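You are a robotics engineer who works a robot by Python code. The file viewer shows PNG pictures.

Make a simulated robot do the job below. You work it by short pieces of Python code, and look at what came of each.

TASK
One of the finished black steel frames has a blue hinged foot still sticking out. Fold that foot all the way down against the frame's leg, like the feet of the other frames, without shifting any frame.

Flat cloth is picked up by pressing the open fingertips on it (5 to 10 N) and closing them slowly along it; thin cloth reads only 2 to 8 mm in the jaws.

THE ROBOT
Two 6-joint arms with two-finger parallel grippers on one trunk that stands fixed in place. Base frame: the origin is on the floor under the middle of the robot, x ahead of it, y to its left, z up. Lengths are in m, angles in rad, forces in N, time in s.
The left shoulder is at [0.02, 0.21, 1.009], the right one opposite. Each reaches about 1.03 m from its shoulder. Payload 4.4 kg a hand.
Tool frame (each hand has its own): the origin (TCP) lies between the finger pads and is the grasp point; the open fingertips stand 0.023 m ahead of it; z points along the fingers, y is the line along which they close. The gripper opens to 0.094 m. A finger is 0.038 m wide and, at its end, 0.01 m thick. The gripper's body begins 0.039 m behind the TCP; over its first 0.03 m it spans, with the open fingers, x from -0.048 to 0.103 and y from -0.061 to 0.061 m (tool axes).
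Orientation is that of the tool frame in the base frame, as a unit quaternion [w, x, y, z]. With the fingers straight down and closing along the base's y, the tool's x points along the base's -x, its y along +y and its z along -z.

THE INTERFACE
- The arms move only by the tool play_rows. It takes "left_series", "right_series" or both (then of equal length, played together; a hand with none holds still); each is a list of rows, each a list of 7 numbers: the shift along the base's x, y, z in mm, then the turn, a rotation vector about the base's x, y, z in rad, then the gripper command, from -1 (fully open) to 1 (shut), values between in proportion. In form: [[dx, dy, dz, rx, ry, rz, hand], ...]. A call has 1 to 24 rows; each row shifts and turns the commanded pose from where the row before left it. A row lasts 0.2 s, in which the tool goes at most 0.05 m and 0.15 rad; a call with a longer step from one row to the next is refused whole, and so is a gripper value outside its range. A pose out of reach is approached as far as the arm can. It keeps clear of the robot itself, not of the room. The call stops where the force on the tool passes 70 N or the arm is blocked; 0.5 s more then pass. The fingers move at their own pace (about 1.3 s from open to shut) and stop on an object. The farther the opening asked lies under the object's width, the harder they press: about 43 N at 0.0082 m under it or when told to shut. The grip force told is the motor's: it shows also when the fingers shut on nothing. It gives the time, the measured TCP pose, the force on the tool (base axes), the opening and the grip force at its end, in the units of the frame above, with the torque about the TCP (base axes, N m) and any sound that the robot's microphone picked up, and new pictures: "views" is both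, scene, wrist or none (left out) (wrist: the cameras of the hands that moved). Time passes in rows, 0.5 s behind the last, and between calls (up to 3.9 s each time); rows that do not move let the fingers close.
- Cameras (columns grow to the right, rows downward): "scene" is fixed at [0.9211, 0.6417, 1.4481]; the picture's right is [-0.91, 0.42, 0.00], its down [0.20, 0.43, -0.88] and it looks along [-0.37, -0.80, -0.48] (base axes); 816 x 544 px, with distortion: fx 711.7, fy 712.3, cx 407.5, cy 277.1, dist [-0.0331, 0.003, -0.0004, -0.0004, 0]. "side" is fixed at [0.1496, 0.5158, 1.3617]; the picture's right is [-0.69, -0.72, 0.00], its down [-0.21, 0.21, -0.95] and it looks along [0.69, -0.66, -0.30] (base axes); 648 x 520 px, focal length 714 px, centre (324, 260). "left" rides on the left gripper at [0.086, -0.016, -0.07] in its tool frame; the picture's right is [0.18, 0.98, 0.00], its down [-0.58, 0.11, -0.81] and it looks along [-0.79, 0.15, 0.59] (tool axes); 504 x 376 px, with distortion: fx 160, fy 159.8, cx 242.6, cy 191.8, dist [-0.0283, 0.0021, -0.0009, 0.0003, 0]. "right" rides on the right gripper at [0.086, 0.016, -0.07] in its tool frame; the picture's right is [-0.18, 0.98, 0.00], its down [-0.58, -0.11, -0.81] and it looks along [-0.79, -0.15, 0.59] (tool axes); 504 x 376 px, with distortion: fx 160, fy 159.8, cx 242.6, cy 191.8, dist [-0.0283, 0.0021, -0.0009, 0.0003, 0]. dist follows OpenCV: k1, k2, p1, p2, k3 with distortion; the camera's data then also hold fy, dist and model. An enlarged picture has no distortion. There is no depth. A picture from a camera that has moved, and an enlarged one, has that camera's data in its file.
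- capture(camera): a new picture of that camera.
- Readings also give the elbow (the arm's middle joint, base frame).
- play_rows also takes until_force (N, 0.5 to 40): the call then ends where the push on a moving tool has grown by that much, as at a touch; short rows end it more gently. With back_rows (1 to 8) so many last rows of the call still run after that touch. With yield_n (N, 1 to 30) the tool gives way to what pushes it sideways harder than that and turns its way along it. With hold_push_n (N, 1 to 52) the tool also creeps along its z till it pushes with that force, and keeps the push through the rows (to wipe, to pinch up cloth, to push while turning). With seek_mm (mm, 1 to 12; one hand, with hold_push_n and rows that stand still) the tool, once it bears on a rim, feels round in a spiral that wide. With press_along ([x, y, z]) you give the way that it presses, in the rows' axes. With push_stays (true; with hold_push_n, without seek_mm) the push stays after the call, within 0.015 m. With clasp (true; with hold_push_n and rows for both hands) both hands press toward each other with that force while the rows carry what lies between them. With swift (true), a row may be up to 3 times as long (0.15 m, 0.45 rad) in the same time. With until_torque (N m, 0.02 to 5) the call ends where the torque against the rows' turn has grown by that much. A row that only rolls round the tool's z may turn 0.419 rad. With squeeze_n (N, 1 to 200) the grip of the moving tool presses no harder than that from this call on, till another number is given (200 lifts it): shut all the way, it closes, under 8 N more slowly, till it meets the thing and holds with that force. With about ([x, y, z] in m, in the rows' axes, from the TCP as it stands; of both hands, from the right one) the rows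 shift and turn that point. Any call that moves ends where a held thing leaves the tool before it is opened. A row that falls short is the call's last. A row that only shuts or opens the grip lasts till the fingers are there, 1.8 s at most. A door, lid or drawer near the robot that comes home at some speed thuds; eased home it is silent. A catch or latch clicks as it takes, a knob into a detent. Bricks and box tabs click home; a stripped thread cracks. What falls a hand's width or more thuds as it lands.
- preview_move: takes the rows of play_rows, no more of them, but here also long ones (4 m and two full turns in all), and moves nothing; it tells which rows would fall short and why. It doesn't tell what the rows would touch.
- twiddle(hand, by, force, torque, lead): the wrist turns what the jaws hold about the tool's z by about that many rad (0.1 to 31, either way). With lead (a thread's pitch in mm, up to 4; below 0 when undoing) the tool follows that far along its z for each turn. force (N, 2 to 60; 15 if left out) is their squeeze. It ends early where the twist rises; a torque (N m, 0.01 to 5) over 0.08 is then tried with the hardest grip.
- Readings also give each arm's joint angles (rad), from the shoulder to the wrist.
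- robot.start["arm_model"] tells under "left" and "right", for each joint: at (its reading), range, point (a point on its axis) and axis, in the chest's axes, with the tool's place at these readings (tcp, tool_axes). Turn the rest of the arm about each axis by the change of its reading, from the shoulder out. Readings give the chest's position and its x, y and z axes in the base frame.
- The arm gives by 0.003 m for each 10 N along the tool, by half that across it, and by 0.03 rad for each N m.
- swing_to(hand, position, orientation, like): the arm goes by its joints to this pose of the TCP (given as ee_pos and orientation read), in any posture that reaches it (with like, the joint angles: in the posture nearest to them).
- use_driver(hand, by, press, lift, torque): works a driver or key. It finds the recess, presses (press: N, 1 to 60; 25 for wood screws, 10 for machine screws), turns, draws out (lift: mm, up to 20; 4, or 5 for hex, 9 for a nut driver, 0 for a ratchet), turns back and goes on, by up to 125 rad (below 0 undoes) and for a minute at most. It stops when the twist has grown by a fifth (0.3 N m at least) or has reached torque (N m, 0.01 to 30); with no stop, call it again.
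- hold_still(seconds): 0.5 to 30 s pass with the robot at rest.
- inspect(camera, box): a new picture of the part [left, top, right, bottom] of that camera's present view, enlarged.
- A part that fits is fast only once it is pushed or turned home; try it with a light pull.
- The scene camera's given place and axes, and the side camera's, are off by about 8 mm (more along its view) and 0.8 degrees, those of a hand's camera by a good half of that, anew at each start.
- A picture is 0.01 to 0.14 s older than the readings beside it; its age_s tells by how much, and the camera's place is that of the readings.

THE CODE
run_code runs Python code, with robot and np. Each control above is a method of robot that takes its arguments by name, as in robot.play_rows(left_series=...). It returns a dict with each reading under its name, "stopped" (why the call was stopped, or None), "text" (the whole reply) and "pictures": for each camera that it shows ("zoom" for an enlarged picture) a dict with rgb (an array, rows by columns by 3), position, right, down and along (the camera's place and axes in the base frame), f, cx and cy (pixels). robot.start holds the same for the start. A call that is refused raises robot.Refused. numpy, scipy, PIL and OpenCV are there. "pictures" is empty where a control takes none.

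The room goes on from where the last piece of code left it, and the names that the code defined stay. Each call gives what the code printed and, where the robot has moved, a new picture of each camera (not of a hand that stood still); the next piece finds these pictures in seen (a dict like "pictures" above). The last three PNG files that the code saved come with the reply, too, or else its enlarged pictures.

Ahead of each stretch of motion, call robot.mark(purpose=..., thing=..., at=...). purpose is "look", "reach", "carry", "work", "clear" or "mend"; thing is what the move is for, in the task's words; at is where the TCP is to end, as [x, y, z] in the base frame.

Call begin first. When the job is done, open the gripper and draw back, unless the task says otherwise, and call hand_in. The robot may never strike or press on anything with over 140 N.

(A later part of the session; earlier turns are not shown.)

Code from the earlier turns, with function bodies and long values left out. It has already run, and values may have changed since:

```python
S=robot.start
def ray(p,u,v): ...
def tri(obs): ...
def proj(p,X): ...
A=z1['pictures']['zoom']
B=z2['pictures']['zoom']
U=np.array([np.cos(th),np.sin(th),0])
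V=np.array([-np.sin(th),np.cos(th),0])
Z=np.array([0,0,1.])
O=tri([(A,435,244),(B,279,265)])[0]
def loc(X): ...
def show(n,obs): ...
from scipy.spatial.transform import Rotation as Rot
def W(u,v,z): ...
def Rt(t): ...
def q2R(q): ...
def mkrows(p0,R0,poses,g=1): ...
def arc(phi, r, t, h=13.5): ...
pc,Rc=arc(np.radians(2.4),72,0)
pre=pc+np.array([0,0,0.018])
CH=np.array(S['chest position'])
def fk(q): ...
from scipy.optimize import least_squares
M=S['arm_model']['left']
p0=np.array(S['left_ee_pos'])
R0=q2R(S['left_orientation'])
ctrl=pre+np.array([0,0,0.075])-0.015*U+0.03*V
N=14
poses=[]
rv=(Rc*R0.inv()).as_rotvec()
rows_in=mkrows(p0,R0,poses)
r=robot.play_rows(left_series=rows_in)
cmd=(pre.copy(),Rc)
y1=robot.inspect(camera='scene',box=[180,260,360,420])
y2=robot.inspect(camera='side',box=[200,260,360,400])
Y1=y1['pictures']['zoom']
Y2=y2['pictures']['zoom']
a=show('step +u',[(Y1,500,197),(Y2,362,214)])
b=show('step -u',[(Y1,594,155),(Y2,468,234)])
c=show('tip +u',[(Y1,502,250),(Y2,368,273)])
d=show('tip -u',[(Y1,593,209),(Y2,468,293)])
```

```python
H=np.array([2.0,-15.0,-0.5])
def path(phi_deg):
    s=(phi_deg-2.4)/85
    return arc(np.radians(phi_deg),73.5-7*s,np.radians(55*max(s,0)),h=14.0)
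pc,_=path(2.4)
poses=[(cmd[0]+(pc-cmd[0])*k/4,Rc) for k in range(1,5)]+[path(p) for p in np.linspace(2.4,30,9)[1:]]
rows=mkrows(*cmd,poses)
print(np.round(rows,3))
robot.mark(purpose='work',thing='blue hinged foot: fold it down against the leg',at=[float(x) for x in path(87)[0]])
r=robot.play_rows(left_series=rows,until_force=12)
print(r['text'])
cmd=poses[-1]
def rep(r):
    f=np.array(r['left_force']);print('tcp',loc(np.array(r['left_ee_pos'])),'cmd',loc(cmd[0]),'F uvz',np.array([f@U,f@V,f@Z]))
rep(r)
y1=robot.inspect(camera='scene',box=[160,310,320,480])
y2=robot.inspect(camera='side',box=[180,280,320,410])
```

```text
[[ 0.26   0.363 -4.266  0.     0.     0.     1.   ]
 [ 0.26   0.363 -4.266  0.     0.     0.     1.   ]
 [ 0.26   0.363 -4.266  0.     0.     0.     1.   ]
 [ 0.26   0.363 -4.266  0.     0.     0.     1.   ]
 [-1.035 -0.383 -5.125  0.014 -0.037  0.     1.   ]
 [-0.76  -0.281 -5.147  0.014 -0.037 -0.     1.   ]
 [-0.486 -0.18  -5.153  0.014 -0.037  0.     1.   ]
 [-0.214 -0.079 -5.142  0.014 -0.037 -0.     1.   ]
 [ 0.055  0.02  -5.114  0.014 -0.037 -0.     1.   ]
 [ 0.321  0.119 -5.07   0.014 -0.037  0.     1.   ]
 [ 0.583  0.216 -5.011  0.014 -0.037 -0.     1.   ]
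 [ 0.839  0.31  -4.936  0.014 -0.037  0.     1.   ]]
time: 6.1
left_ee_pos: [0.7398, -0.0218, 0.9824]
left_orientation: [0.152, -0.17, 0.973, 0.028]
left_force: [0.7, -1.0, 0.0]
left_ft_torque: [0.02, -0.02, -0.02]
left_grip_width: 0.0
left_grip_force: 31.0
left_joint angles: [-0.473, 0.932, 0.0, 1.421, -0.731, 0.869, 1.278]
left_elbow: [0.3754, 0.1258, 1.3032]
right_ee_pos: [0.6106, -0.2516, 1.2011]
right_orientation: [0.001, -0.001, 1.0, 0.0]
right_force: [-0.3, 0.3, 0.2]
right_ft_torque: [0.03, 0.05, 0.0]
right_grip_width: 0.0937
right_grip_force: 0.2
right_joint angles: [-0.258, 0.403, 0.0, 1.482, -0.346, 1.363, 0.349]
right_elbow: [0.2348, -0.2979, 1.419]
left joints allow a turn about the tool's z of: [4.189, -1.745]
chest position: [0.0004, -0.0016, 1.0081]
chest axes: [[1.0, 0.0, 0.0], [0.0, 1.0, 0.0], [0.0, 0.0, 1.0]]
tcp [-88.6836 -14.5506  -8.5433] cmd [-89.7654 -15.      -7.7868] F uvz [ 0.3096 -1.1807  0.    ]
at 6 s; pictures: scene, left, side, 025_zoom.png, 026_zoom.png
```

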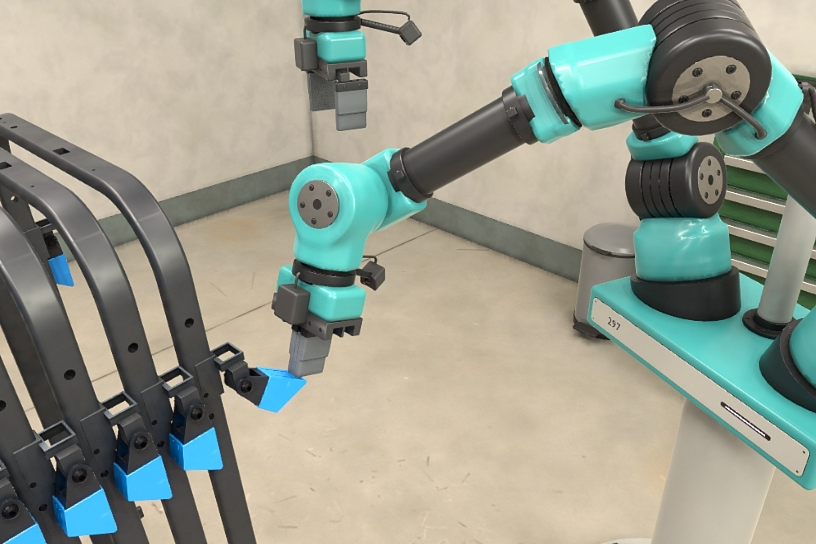

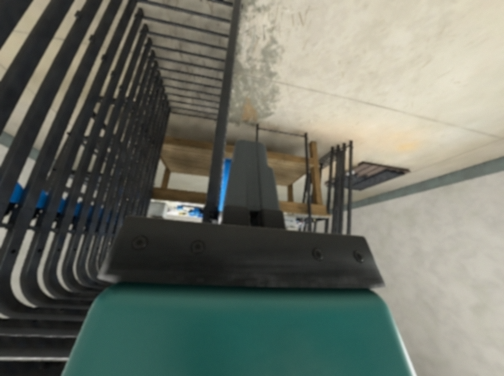

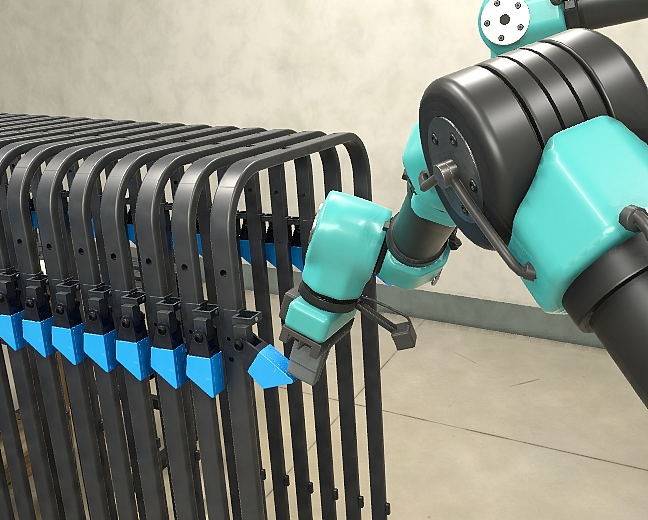

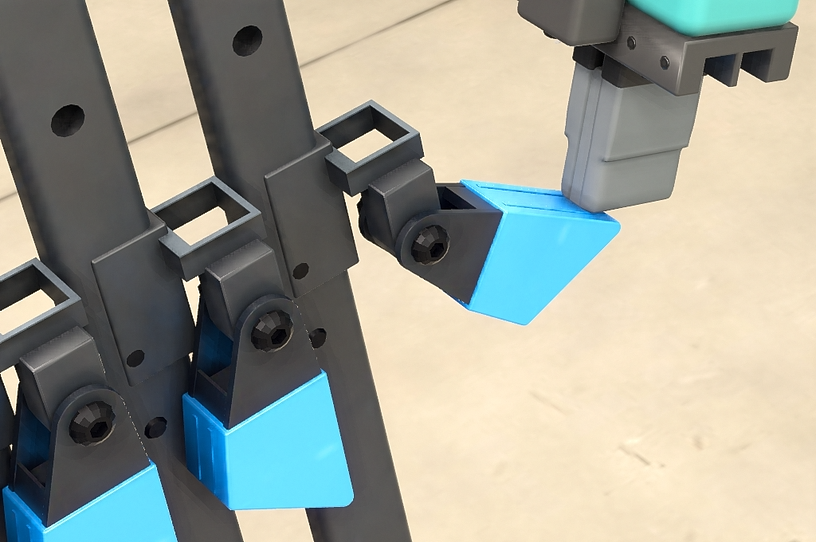

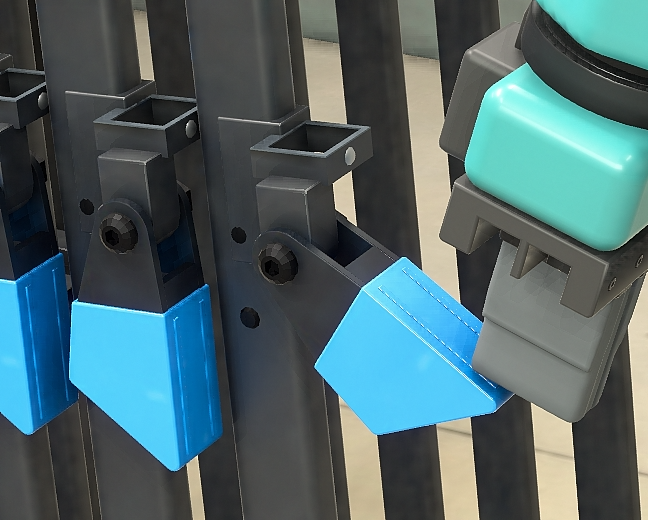

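```python
import cv2
def shift(a,b,u,v,w=14,s=12):
    ga=cv2.cvtColor(a,cv2.COLOR_RGB2GRAY).astype(np.float32);gb=cv2.cvtColor(b,cv2.COLOR_RGB2GRAY).astype(np.float32)
    u=int(u);v=int(v)
    t=ga[v-w:v+w+1,u-w:u+w+1];im=gb[v-w-s:v+w+s+1,u-w-s:u+w+s+1]
    m=cv2.matchTemplate(im,t,cv2.TM_CCOEFF_NORMED);j,i=np.unravel_index(m.argmax(),m.shape)
    def sub(a,b,c): return 0.5*(a-c)/(a-2*b+c)
    try: di=sub(*m[j,i-1:i+2]);dj=sub(*m[j-1:j+2,i])
    except Exception: di=dj=0
    return np.array([i-s+di,j-s+dj]).round(2),round(float(m.max()),2)
def check(y1,y2):
    Y1=y1['pictures']['zoom'];Y2=y2['pictures']['zoom']
    for n,pa,pb in (('loop',(374,110),(352,150)),('brk hole',(304,269),(241,236)),('bolt2',(273,331),(117,234))):
        sa,ca=shift(A['rgb'],Y1['rgb'],*pa);sb,cb=shift(B['rgb'],Y2['rgb'],*pb)
        X0=tri([(A,*pa),(B,*pb)])[0];X1=tri([(A,*(pa+sa)),(B,*(pb+sb))])[0]
        print(n,sa,ca,sb,cb,'moved uvz mm',(loc(X1)-loc(X0)).round(2))
check(y1,y2)
Y1=y1['pictures']['zoom'];Y2=y2['pictures']['zoom']
a=show('base',[(Y1,503,213),(Y2,361,289)]);b=show('tip',[(Y1,620,224),(Y2,497,412)])
d=loc(b)-loc(a);print('angle',np.degrees(np.arctan2(-d[2],-d[0])))
s0=S['pictures']['side']['rgb'];s1=seen['side']['rgb']
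for n,uv in (('near leg hole',(224,272)),('top far',(350,140)),('far leg low',(386,500)),('near leg low',(268,478))):
    print(n,shift(s0,s1,*uv,w=8,s=4))
s0=S['pictures']['scene']['rgb'];s1=seen['scene']['rgb']
for n,uv in (('near leg hole',(190,322)),('top slot',(63,151)),('top far',(14,122)),('far foot',(62,275)),('leg low',(245,525)),('leg2',(133,347))):
    print(n,shift(s0,s1,*uv,w=8,s=4))
```

```text
loop [-2.69  1.61] 0.99 [-3.04 -0.82] 0.93 moved uvz mm [1.13 0.08 0.03]
brk hole [-3.11  1.81] 0.98 [-2.97 -0.44] 0.93 moved uvz mm [ 1.18 -0.02 -0.09]
bolt2 [-0.1  -0.05] 0.99 [0.03 0.01] 0.99 moved uvz mm [ 0.01 -0.04 -0.01]
base [0.7919 0.0108 0.9876] [-28.5  -2.   -3.4] [1.6 1.6]
tip [ 0.7469 -0.0056  0.9568] [-76.4  -1.8 -34.2] [0.9 0.9]
angle 32.73976045169698
near leg hole (array([-0.85, -0.11]), 0.95)
top far (array([-0.16,  0.03]), 0.99)
far leg low (array([ 0.13, -0.11]), 0.99)
near leg low (array([0.01, 0.05]), 0.99)
near leg hole (array([-1.18,  0.5 ]), 0.96)
top slot (array([-1.06,  0.24]), 0.97)
top far (array([-0.56,  0.02]), 0.98)
far foot (array([-0.15, -0.28]), 0.99)
leg low (array([0.05, 2.91]), 1.0)
leg2 (array([-0.02, -0.03]), 1.0)
at 6 s; pictures: none, as the robot has not moved
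```

```python
H=np.array([3.0,-15.0,-0.5])
def path2(phi_deg):
    s=(phi_deg-2.4)/85
    rr=72.0-3*(phi_deg-30)/57
    return arc(np.radians(phi_deg),rr,np.radians(55*s),h=14.5)
poses=[path2(p) for p in np.r_[np.linspace(30,72,13)[1:],74.5,76.5,78,79]]
rows=mkrows(*cmd,poses)
print(np.round(rows,3))
r=robot.play_rows(left_series=rows,until_force=4)
print(r['text'])
cmd=poses[-1]
rep(r)
y1=robot.inspect(camera='scene',box=[160,310,320,480])
y2=robot.inspect(camera='side',box=[180,280,320,410])
check(y1,y2)
```

```text
[[ 1.1    0.407 -4.982  0.014 -0.037 -0.     1.   ]
 [ 1.285  0.475 -4.931  0.014 -0.037  0.     1.   ]
 [ 1.539  0.569 -4.818  0.014 -0.037 -0.     1.   ]
 [ 1.784  0.66  -4.69   0.014 -0.037 -0.     1.   ]
 [ 2.021  0.748 -4.547  0.014 -0.037  0.     1.   ]
 [ 2.249  0.832 -4.39   0.014 -0.037  0.     1.   ]
 [ 2.467  0.912 -4.221  0.014 -0.037 -0.     1.   ]
 [ 2.674  0.989 -4.039  0.014 -0.037  0.     1.   ]
 [ 2.869  1.061 -3.846  0.014 -0.037  0.     1.   ]
 [ 3.052  1.129 -3.641  0.014 -0.037 -0.     1.   ]
 [ 3.223  1.192 -3.427  0.014 -0.037 -0.     1.   ]
 [ 3.381  1.251 -3.203  0.014 -0.037  0.     1.   ]
 [ 2.505  0.926 -2.147  0.01  -0.026 -0.     1.   ]
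 [ 2.053  0.76  -1.63   0.008 -0.021  0.     1.   ]
 [ 1.567  0.58  -1.171  0.006 -0.016 -0.     1.   ]
 [ 1.057  0.391 -0.756  0.004 -0.011 -0.     1.   ]]
time: 9.6
left_ee_pos: [0.7737, -0.0092, 0.927]
left_orientation: [0.41, -0.158, 0.895, 0.074]
left_force: [0.0, 0.2, 0.4]
left_ft_torque: [0.03, 0.01, -0.03]
left_grip_width: 0.0
left_grip_force: 31.3
left_joint angles: [-0.365, 0.995, 0.0, 1.674, -1.855, 0.806, 2.211]
left_elbow: [0.4061, 0.1475, 1.2681]
right_ee_pos: [0.6106, -0.2516, 1.2011]
right_orientation: [0.001, -0.001, 1.0, 0.0]
right_force: [-1.0, 1.6, -0.1]
right_ft_torque: [-0.02, 0.0, -0.03]
right_grip_width: 0.0937
right_grip_force: 0.1
right_joint angles: [-0.258, 0.403, 0.0, 1.482, -0.346, 1.363, 0.349]
right_elbow: [0.2348, -0.2979, 1.419]
left joints allow a turn about the tool's z of: [5.236, -0.698]
chest position: [0.0004, -0.0016, 1.0081]
chest axes: [[1.0, 0.0, 0.0], [0.0, 1.0, 0.0], [0.0, 0.0, 1.0]]
tcp [-52.5177 -14.4944 -63.9433] cmd [-52.6314 -15.     -64.225 ] F uvz [0.0694 0.1876 0.4   ]
loop [-3.25  1.89] 1.0 [-4.16 -0.48] 0.93 moved uvz mm [1.42 0.22 0.  ]
brk hole [-3.62  2.06] 0.94 [-3.29 -0.45] 0.88 moved uvz mm [ 1.34 -0.08 -0.14]
bolt2 [-0.27 -0.17] 0.97 [ 0.   -0.01] 0.98 moved uvz mm [ 0.04 -0.08 -0.  ]
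at 10 s; pictures: scene, left, side, 029_zoom.png, 030_zoom.png
```

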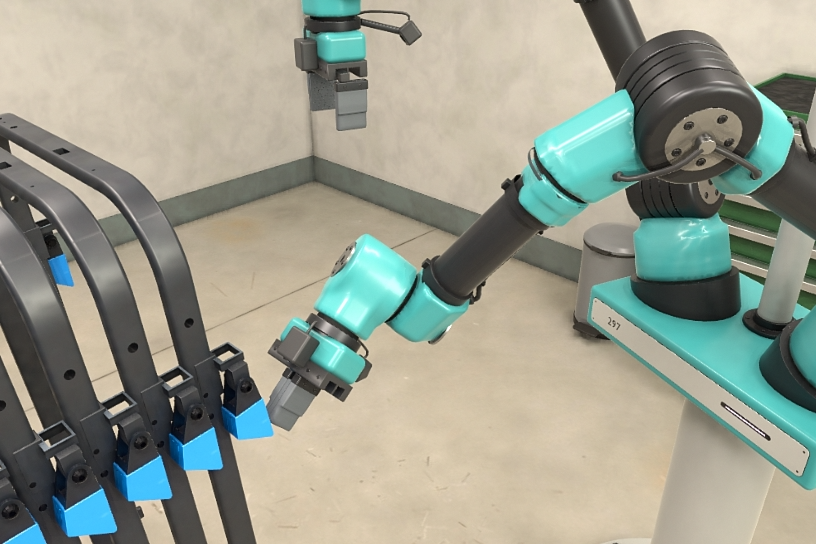

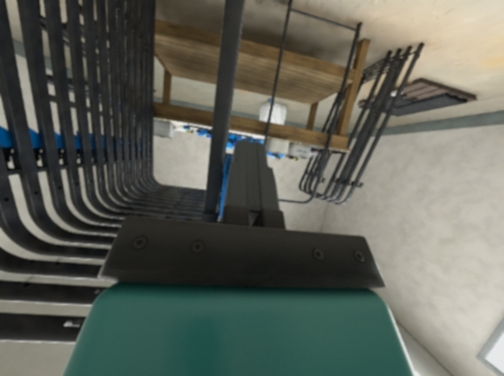

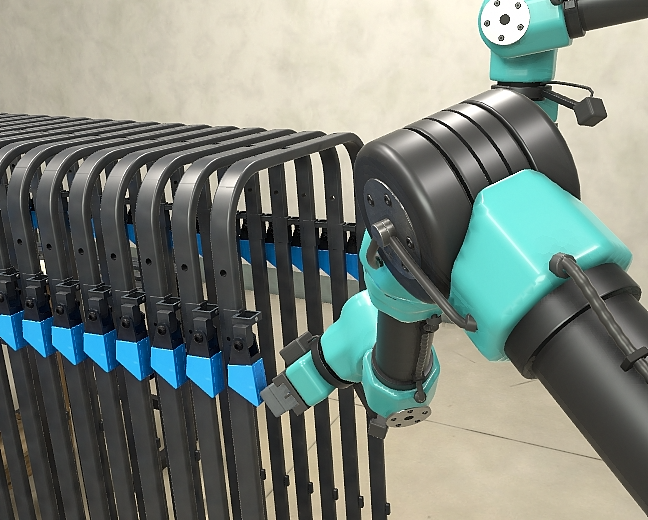

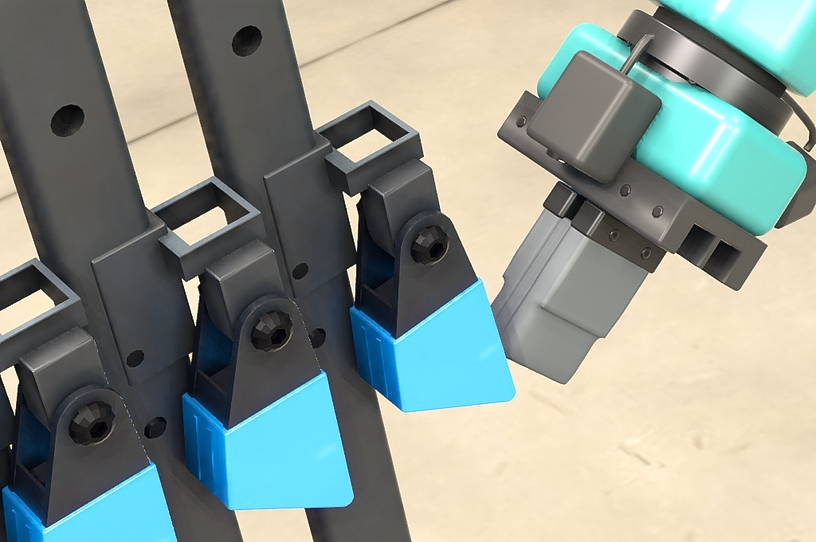

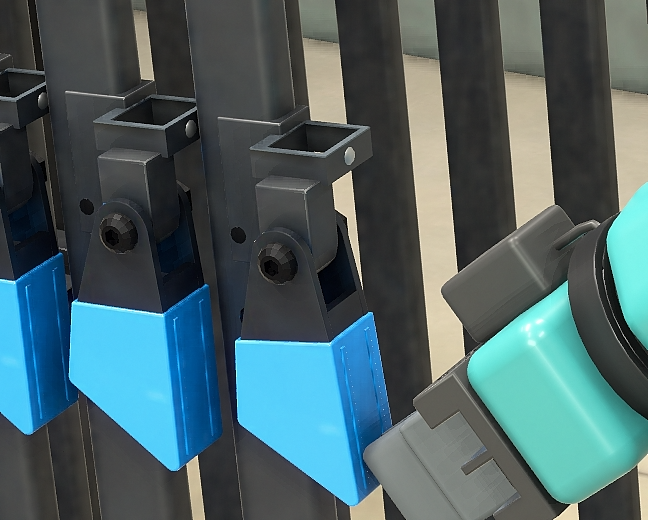

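```python
Y1=y1['pictures']['zoom'];Y2=y2['pictures']['zoom']
def ang(a,b):
    d=loc(b)-loc(a);return np.degrees(np.arctan2(-d[2],-d[0]))
bo=show('bolt',[(Y1,431,246),(Y2,275,264)])
a=show('base',[(Y1,482,279),(Y2,331,342)]);b=show('tip',[(Y1,515,395),(Y2,355,506)]);c=show('back',[(Y1,394,341),(Y2,237,339)])
print('ours',ang(a,b),ang(bo,b),ang(c,a),loc(b)-loc(bo))
bo=show('bolt',[(Y1,273,331),(Y2,117,234)])
a=show('base',[(Y1,326,372),(Y2,164,314)]);b=show('tip',[(Y1,353,500),(Y2,176,471)]);c=show('back',[(Y1,226,430),(Y2,73,301)])
print('nb',ang(a,b),ang(bo,b),ang(c,a),loc(b)-loc(bo))
```

```text
bolt [0.8194 0.0231 0.9909] [ 1.5 -0.1 -0. ] [1.6 1.6]
base [0.8026 0.0153 0.9668] [-16.9  -1.5 -24.2] [2.2 2.2]
tip [0.7956 0.0133 0.9112] [-24.2  -1.  -79.8] [2.1 2.1]
back [0.8363 0.027  0.9602] [ 18.8  -2.2 -30.8] [2. 2.]
ours 82.56008961202826 72.13275706954363 -10.459079449075917 [-25.7143  -0.9238 -79.7689]
bolt [0.8751 0.0444 0.9902] [61.1  0.6 -0.8] [1.6 1.6]
base [0.8607 0.038  0.9642] [ 45.4  -0.4 -26.8] [2.1 2.1]
tip [0.8589 0.0379 0.9081] [ 43.7   0.1 -82.8] [2.3 2.3]
back [0.8948 0.0501 0.9617] [ 81.6  -0.9 -29.3] [1.7 1.7]
nb 88.25451805680635 78.01050338919724 -3.96155413633668 [-17.4212  -0.4444 -82.0342]
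at 10 s; pictures: none, as the robot has not moved
```

```python
poses=[path2(p) for p in [80.2,81.5,82.7,83.7,84.5,85.1,85.6,86.0,86.4]]
rows=mkrows(*cmd,poses)
r=robot.play_rows(left_series=rows,until_force=2.5)
print(r['text'])
cmd=poses[-1]
rep(r)
y1=robot.inspect(camera='scene',box=[160,310,320,480])
y2=robot.inspect(camera='side',box=[180,280,320,410])
check(y1,y2)
```

```text
time: 11.5
left_ee_pos: [0.7808, -0.0072, 0.9235]
left_orientation: [0.441, -0.159, 0.879, 0.082]
left_force: [-1.0, 0.1, 0.1]
left_ft_torque: [0.02, 0.01, 0.01]
left_grip_width: 0.0
left_grip_force: 31.7
left_joint angles: [-0.351, 1.012, 0.0, 1.67, -1.953, 0.855, 2.285]
left_elbow: [0.4115, 0.1482, 1.2575]
right_ee_pos: [0.6106, -0.2516, 1.2011]
right_orientation: [0.001, -0.001, 1.0, 0.0]
right_force: [-0.1, 0.0, 0.2]
right_ft_torque: [0.03, 0.0, -0.02]
right_grip_width: 0.0937
right_grip_force: 0.1
right_joint angles: [-0.258, 0.403, 0.0, 1.482, -0.346, 1.363, 0.349]
right_elbow: [0.2348, -0.2979, 1.419]
left joints allow a turn about the tool's z of: [5.236, -0.698]
chest position: [0.0004, -0.0016, 1.0081]
chest axes: [[1.0, 0.0, 0.0], [0.0, 1.0, 0.0], [0.0, 0.0, 1.0]]
stopped in row 7 (left hand): the force on the tool changed by as much as was asked; the commanded pose now lies on the row's line, as far along as the tool got
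tcp [-45.1648 -15.0818 -67.4433] cmd [-43.9974 -15.     -69.1867] F uvz [-0.9032  0.4407  0.1   ]
loop [-3.39  1.94] 0.99 [-3.72 -0.51] 0.93 moved uvz mm [ 1.38  0.04 -0.08]
brk hole [-3.73  2.07] 0.94 [-3.55 -0.73] 0.89 moved uvz mm [ 1.41 -0.02 -0.05]
bolt2 [-0.51  0.33] 0.95 [-0.03 -0.03] 0.97 moved uvz mm [ 0.13 -0.13 -0.09]
at 12 s; pictures: scene, left, side, 033_zoom.png, 034_zoom.png
```

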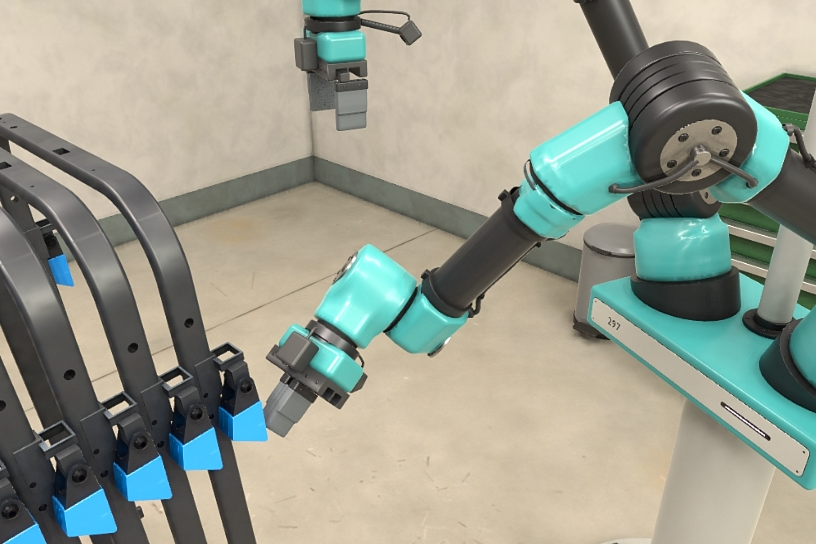

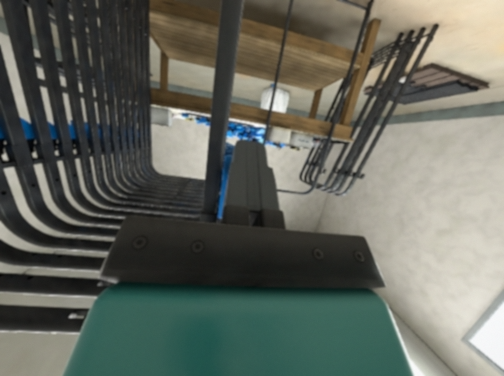

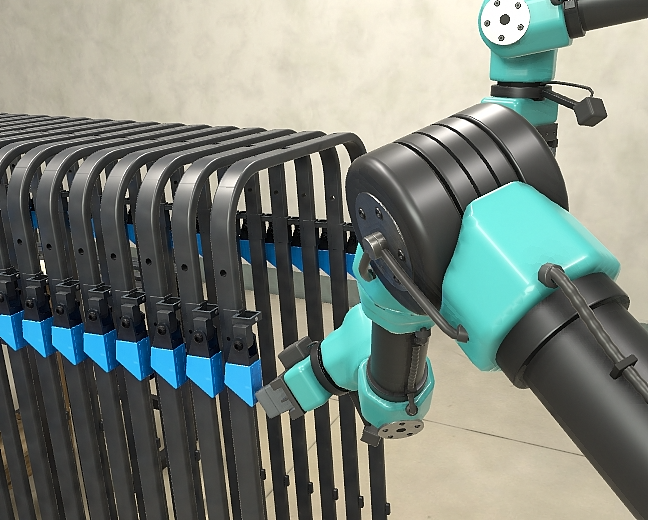

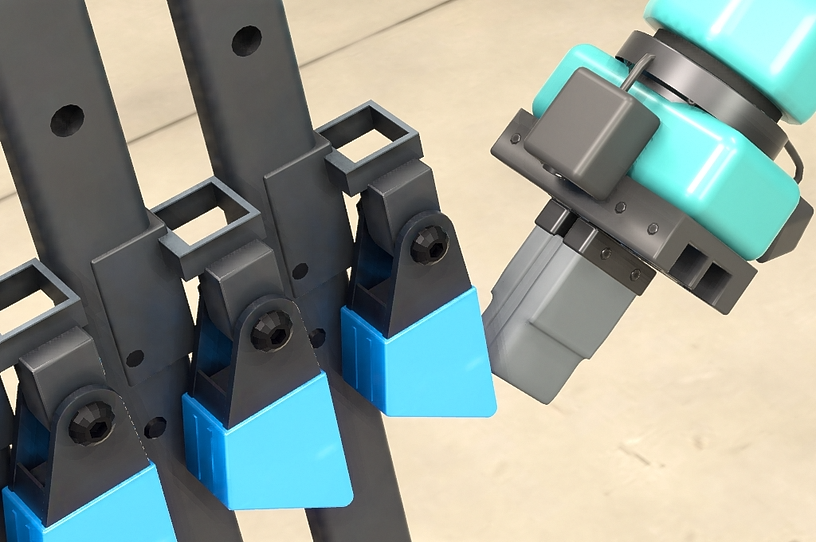

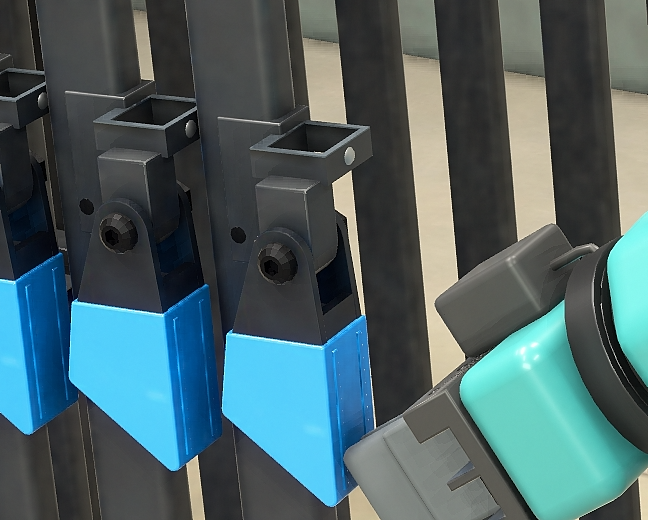

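```python
Y1=y1['pictures']['zoom'];Y2=y2['pictures']['zoom']
def blue(p):
    im=p['rgb'].astype(int);return ((im[...,2]>150)&(im[...,2]-im[...,0]>90)&(im[...,2]-im[...,1]>20))
def edge(p,rows,x0,x1):
    m=blue(p);out=[]
    for v in rows:
        xs=np.nonzero(m[v,x0:x1])[0]
        out.append((x0+xs.max()+.5,v))
    return np.array(out)
def onplane(p,u,v,vv=-1.5):
    o,d=ray(p,u,v);t=(vv/1000-(o-O)@V)/(d@V);return loc(o+t*d)
def eang(p,rows,x0,x1):
    e=edge(p,rows,x0,x1);L=np.array([onplane(p,*x) for x in e]);k=np.polyfit(L[:,2],L[:,0],1)
    return 90-np.degrees(np.arctan(k[0]))
print('ours',eang(Y1,range(295,400),440,520),'nb',eang(Y1,range(410,490),300,365))
bo=show('bolt',[(Y1,431,246),(Y2,275,264)])
a=show('base',[(Y1,474,286),(Y2,324,346)]);b=show('tip',[(Y1,497,410),(Y2,334,507)]);c=show('back',[(Y1,385,340),(Y2,228,332)])
print('ours',ang(a,b),ang(bo,b),ang(c,a),loc(b)-loc(bo))
```

```text
ours 87.39504012238159 nb 87.30323545746458
bolt [0.8194 0.0231 0.9909] [ 1.5 -0.1 -0. ] [1.6 1.6]
base [0.8056 0.0156 0.9647] [-14.   -2.3 -26.3] [1.9 1.9]
tip [0.803  0.0159 0.909 ] [-16.3  -1.1 -82. ] [2. 2.]
back [0.8393 0.0282 0.9622] [ 22.   -2.2 -28.8] [1.8 1.8]
ours 87.62022496377733 77.7401938006721 -3.97443960009666 [-17.8139  -1.0474 -81.9782]
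at 12 s; pictures: none, as the robot has not moved
```

```python
pn=np.array(r['left_ee_pos']);Rn=q2R(r['left_orientation'])
end=pn-0.12*U+0.06*Z+0.05*V
ctrl=pn-0.06*U+0.015*Z
N=9;poses=[]
for i in range(1,N+1):
    s=i/N;s=s*s*(3-2*s)
    poses.append(((1-s)**2*pn+2*s*(1-s)*ctrl+s*s*end,Rn))
rows=mkrows(pn,Rn,poses)
for k,row in enumerate(rows): row[6]=1.0 if k<2 else -1.0
pv=robot.preview_move(left_series=rows);print(pv['text'])
assert 'every row is in reach' in pv['text']
robot.mark(purpose='clear',thing='folded blue foot',at=[float(x) for x in end])
r=robot.play_rows(left_series=rows)
print(r['text'])
y1=robot.inspect(camera='scene',box=[160,310,320,480])
y2=robot.inspect(camera='side',box=[180,280,320,410])
check(y1,y2)
Y1=y1['pictures']['zoom']
print('ours',eang(Y1,range(295,400),440,520),'nb',eang(Y1,range(410,490),300,365))
s0=S['pictures']['scene']['rgb'];s1=robot.capture(camera='scene')['pictures']['scene']['rgb']
for n,uv in (('near leg hole',(190,322)),('top slot',(63,151)),('top far',(14,122)),('far foot',(62,275)),('leg2',(133,347)),('leg3',(70,374))):
    print(n,shift(s0,s1,*uv,w=8,s=4))
```

```text
every row is in reach
time: 13.8
left_ee_pos: [0.6462, -0.0007, 0.983]
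left_orientation: [0.443, -0.158, 0.879, 0.079]
left_force: [0.3, 0.3, 0.8]
left_ft_torque: [0.02, -0.01, 0.03]
left_grip_width: 0.0938
left_grip_force: 0.2
left_joint angles: [-0.454, 0.766, 0.0, 2.08, -1.972, 0.951, 2.463]
left_elbow: [0.3368, 0.1722, 1.3506]
right_ee_pos: [0.6106, -0.2516, 1.2011]
right_orientation: [0.001, -0.001, 1.0, 0.0]
right_force: [-0.3, 0.4, -0.4]
right_ft_torque: [0.03, 0.01, 0.01]
right_grip_width: 0.0937
right_grip_force: 0.1
right_joint angles: [-0.258, 0.403, 0.0, 1.482, -0.346, 1.363, 0.349]
right_elbow: [0.2295, -0.2967, 1.4185]
left joints allow a turn about the tool's z of: [5.411, -0.524]
chest position: [0.0004, -0.0016, 1.0081]
chest axes: [[1.0, 0.0, 0.0], [0.0, 1.0, 0.0], [0.0, 0.0, 1.0]]
loop [-3.06  1.75] 0.99 [-4.   -0.25] 0.93 moved uvz mm [ 1.34  0.22 -0.02]
brk hole [-3.46  1.79] 0.92 [-3.05 -0.48] 0.91 moved uvz mm [ 1.26 -0.11 -0.11]
bolt2 [-0.55  0.32] 0.95 [-0.03 -0.03] 0.97 moved uvz mm [ 0.13 -0.14 -0.1 ]
ours 87.33490834570627 nb 87.38520493558377
near leg hole (array([-1.33,  0.55]), 0.95)
top slot (array([-1.17,  0.28]), 0.97)
top far (array([-0.63,  0.05]), 0.98)
far foot (array([-0.09, -0.25]), 0.99)
leg2 (array([-0.11,  0.03]), 0.99)
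leg3 (array([-0.16,  0.05]), 0.99)
at 14 s; pictures: scene, left, side, 038_zoom.png, 039_zoom.png
```

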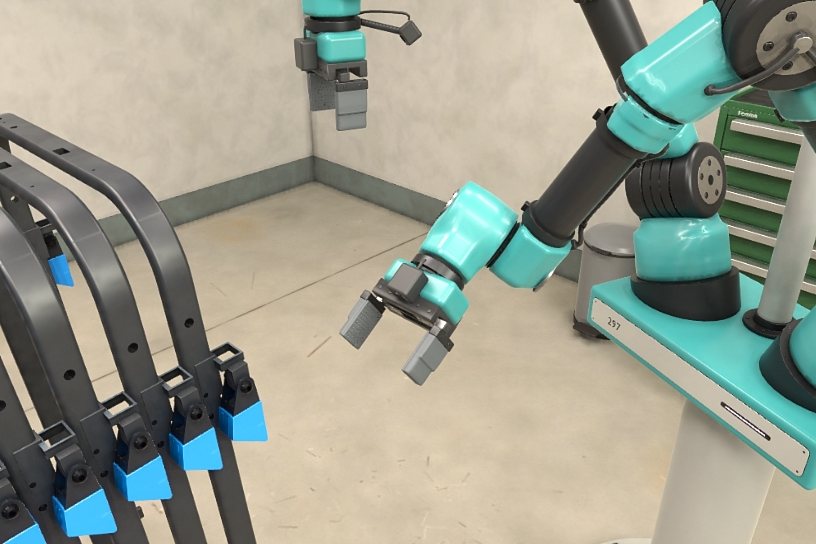

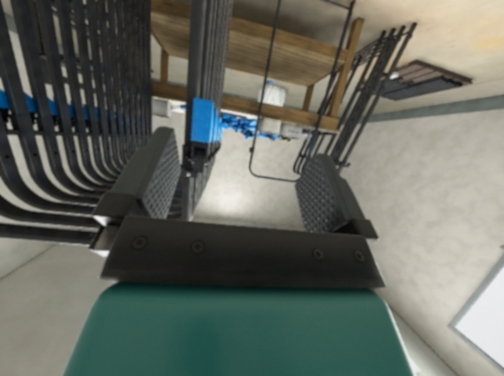

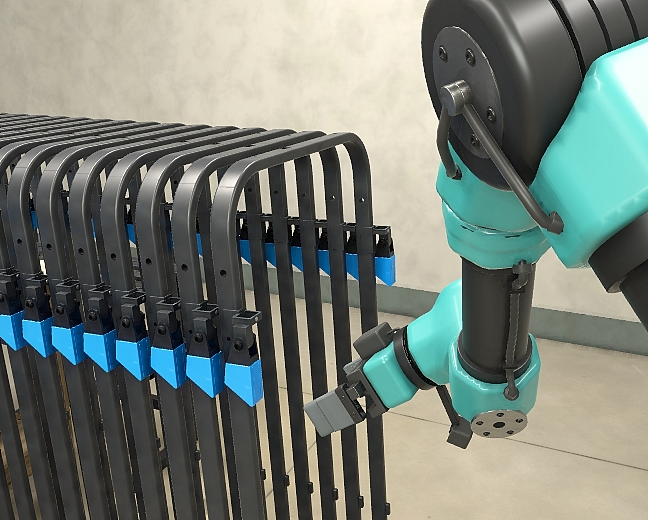

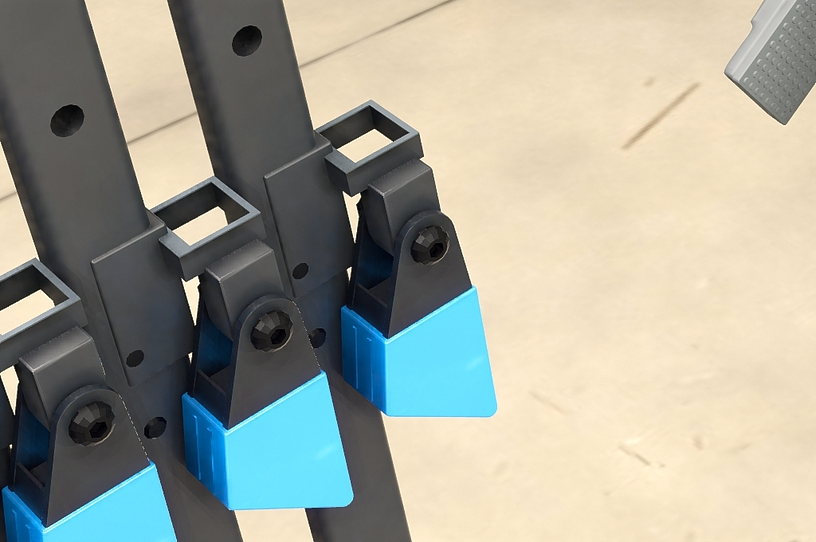

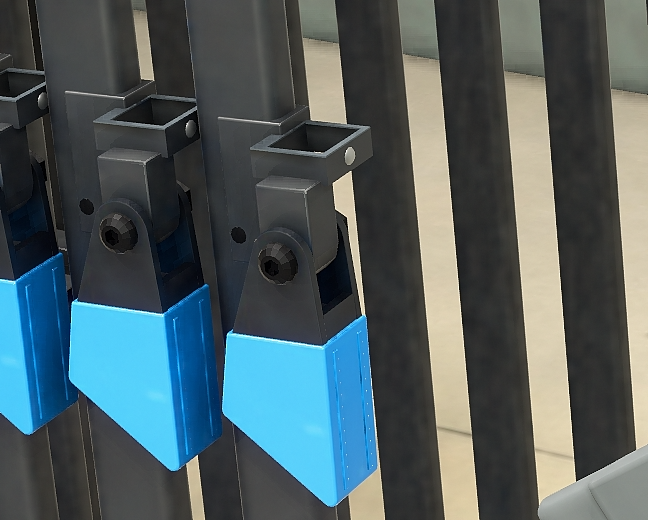

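Request:
hand_in()

```text
Handed in.
```

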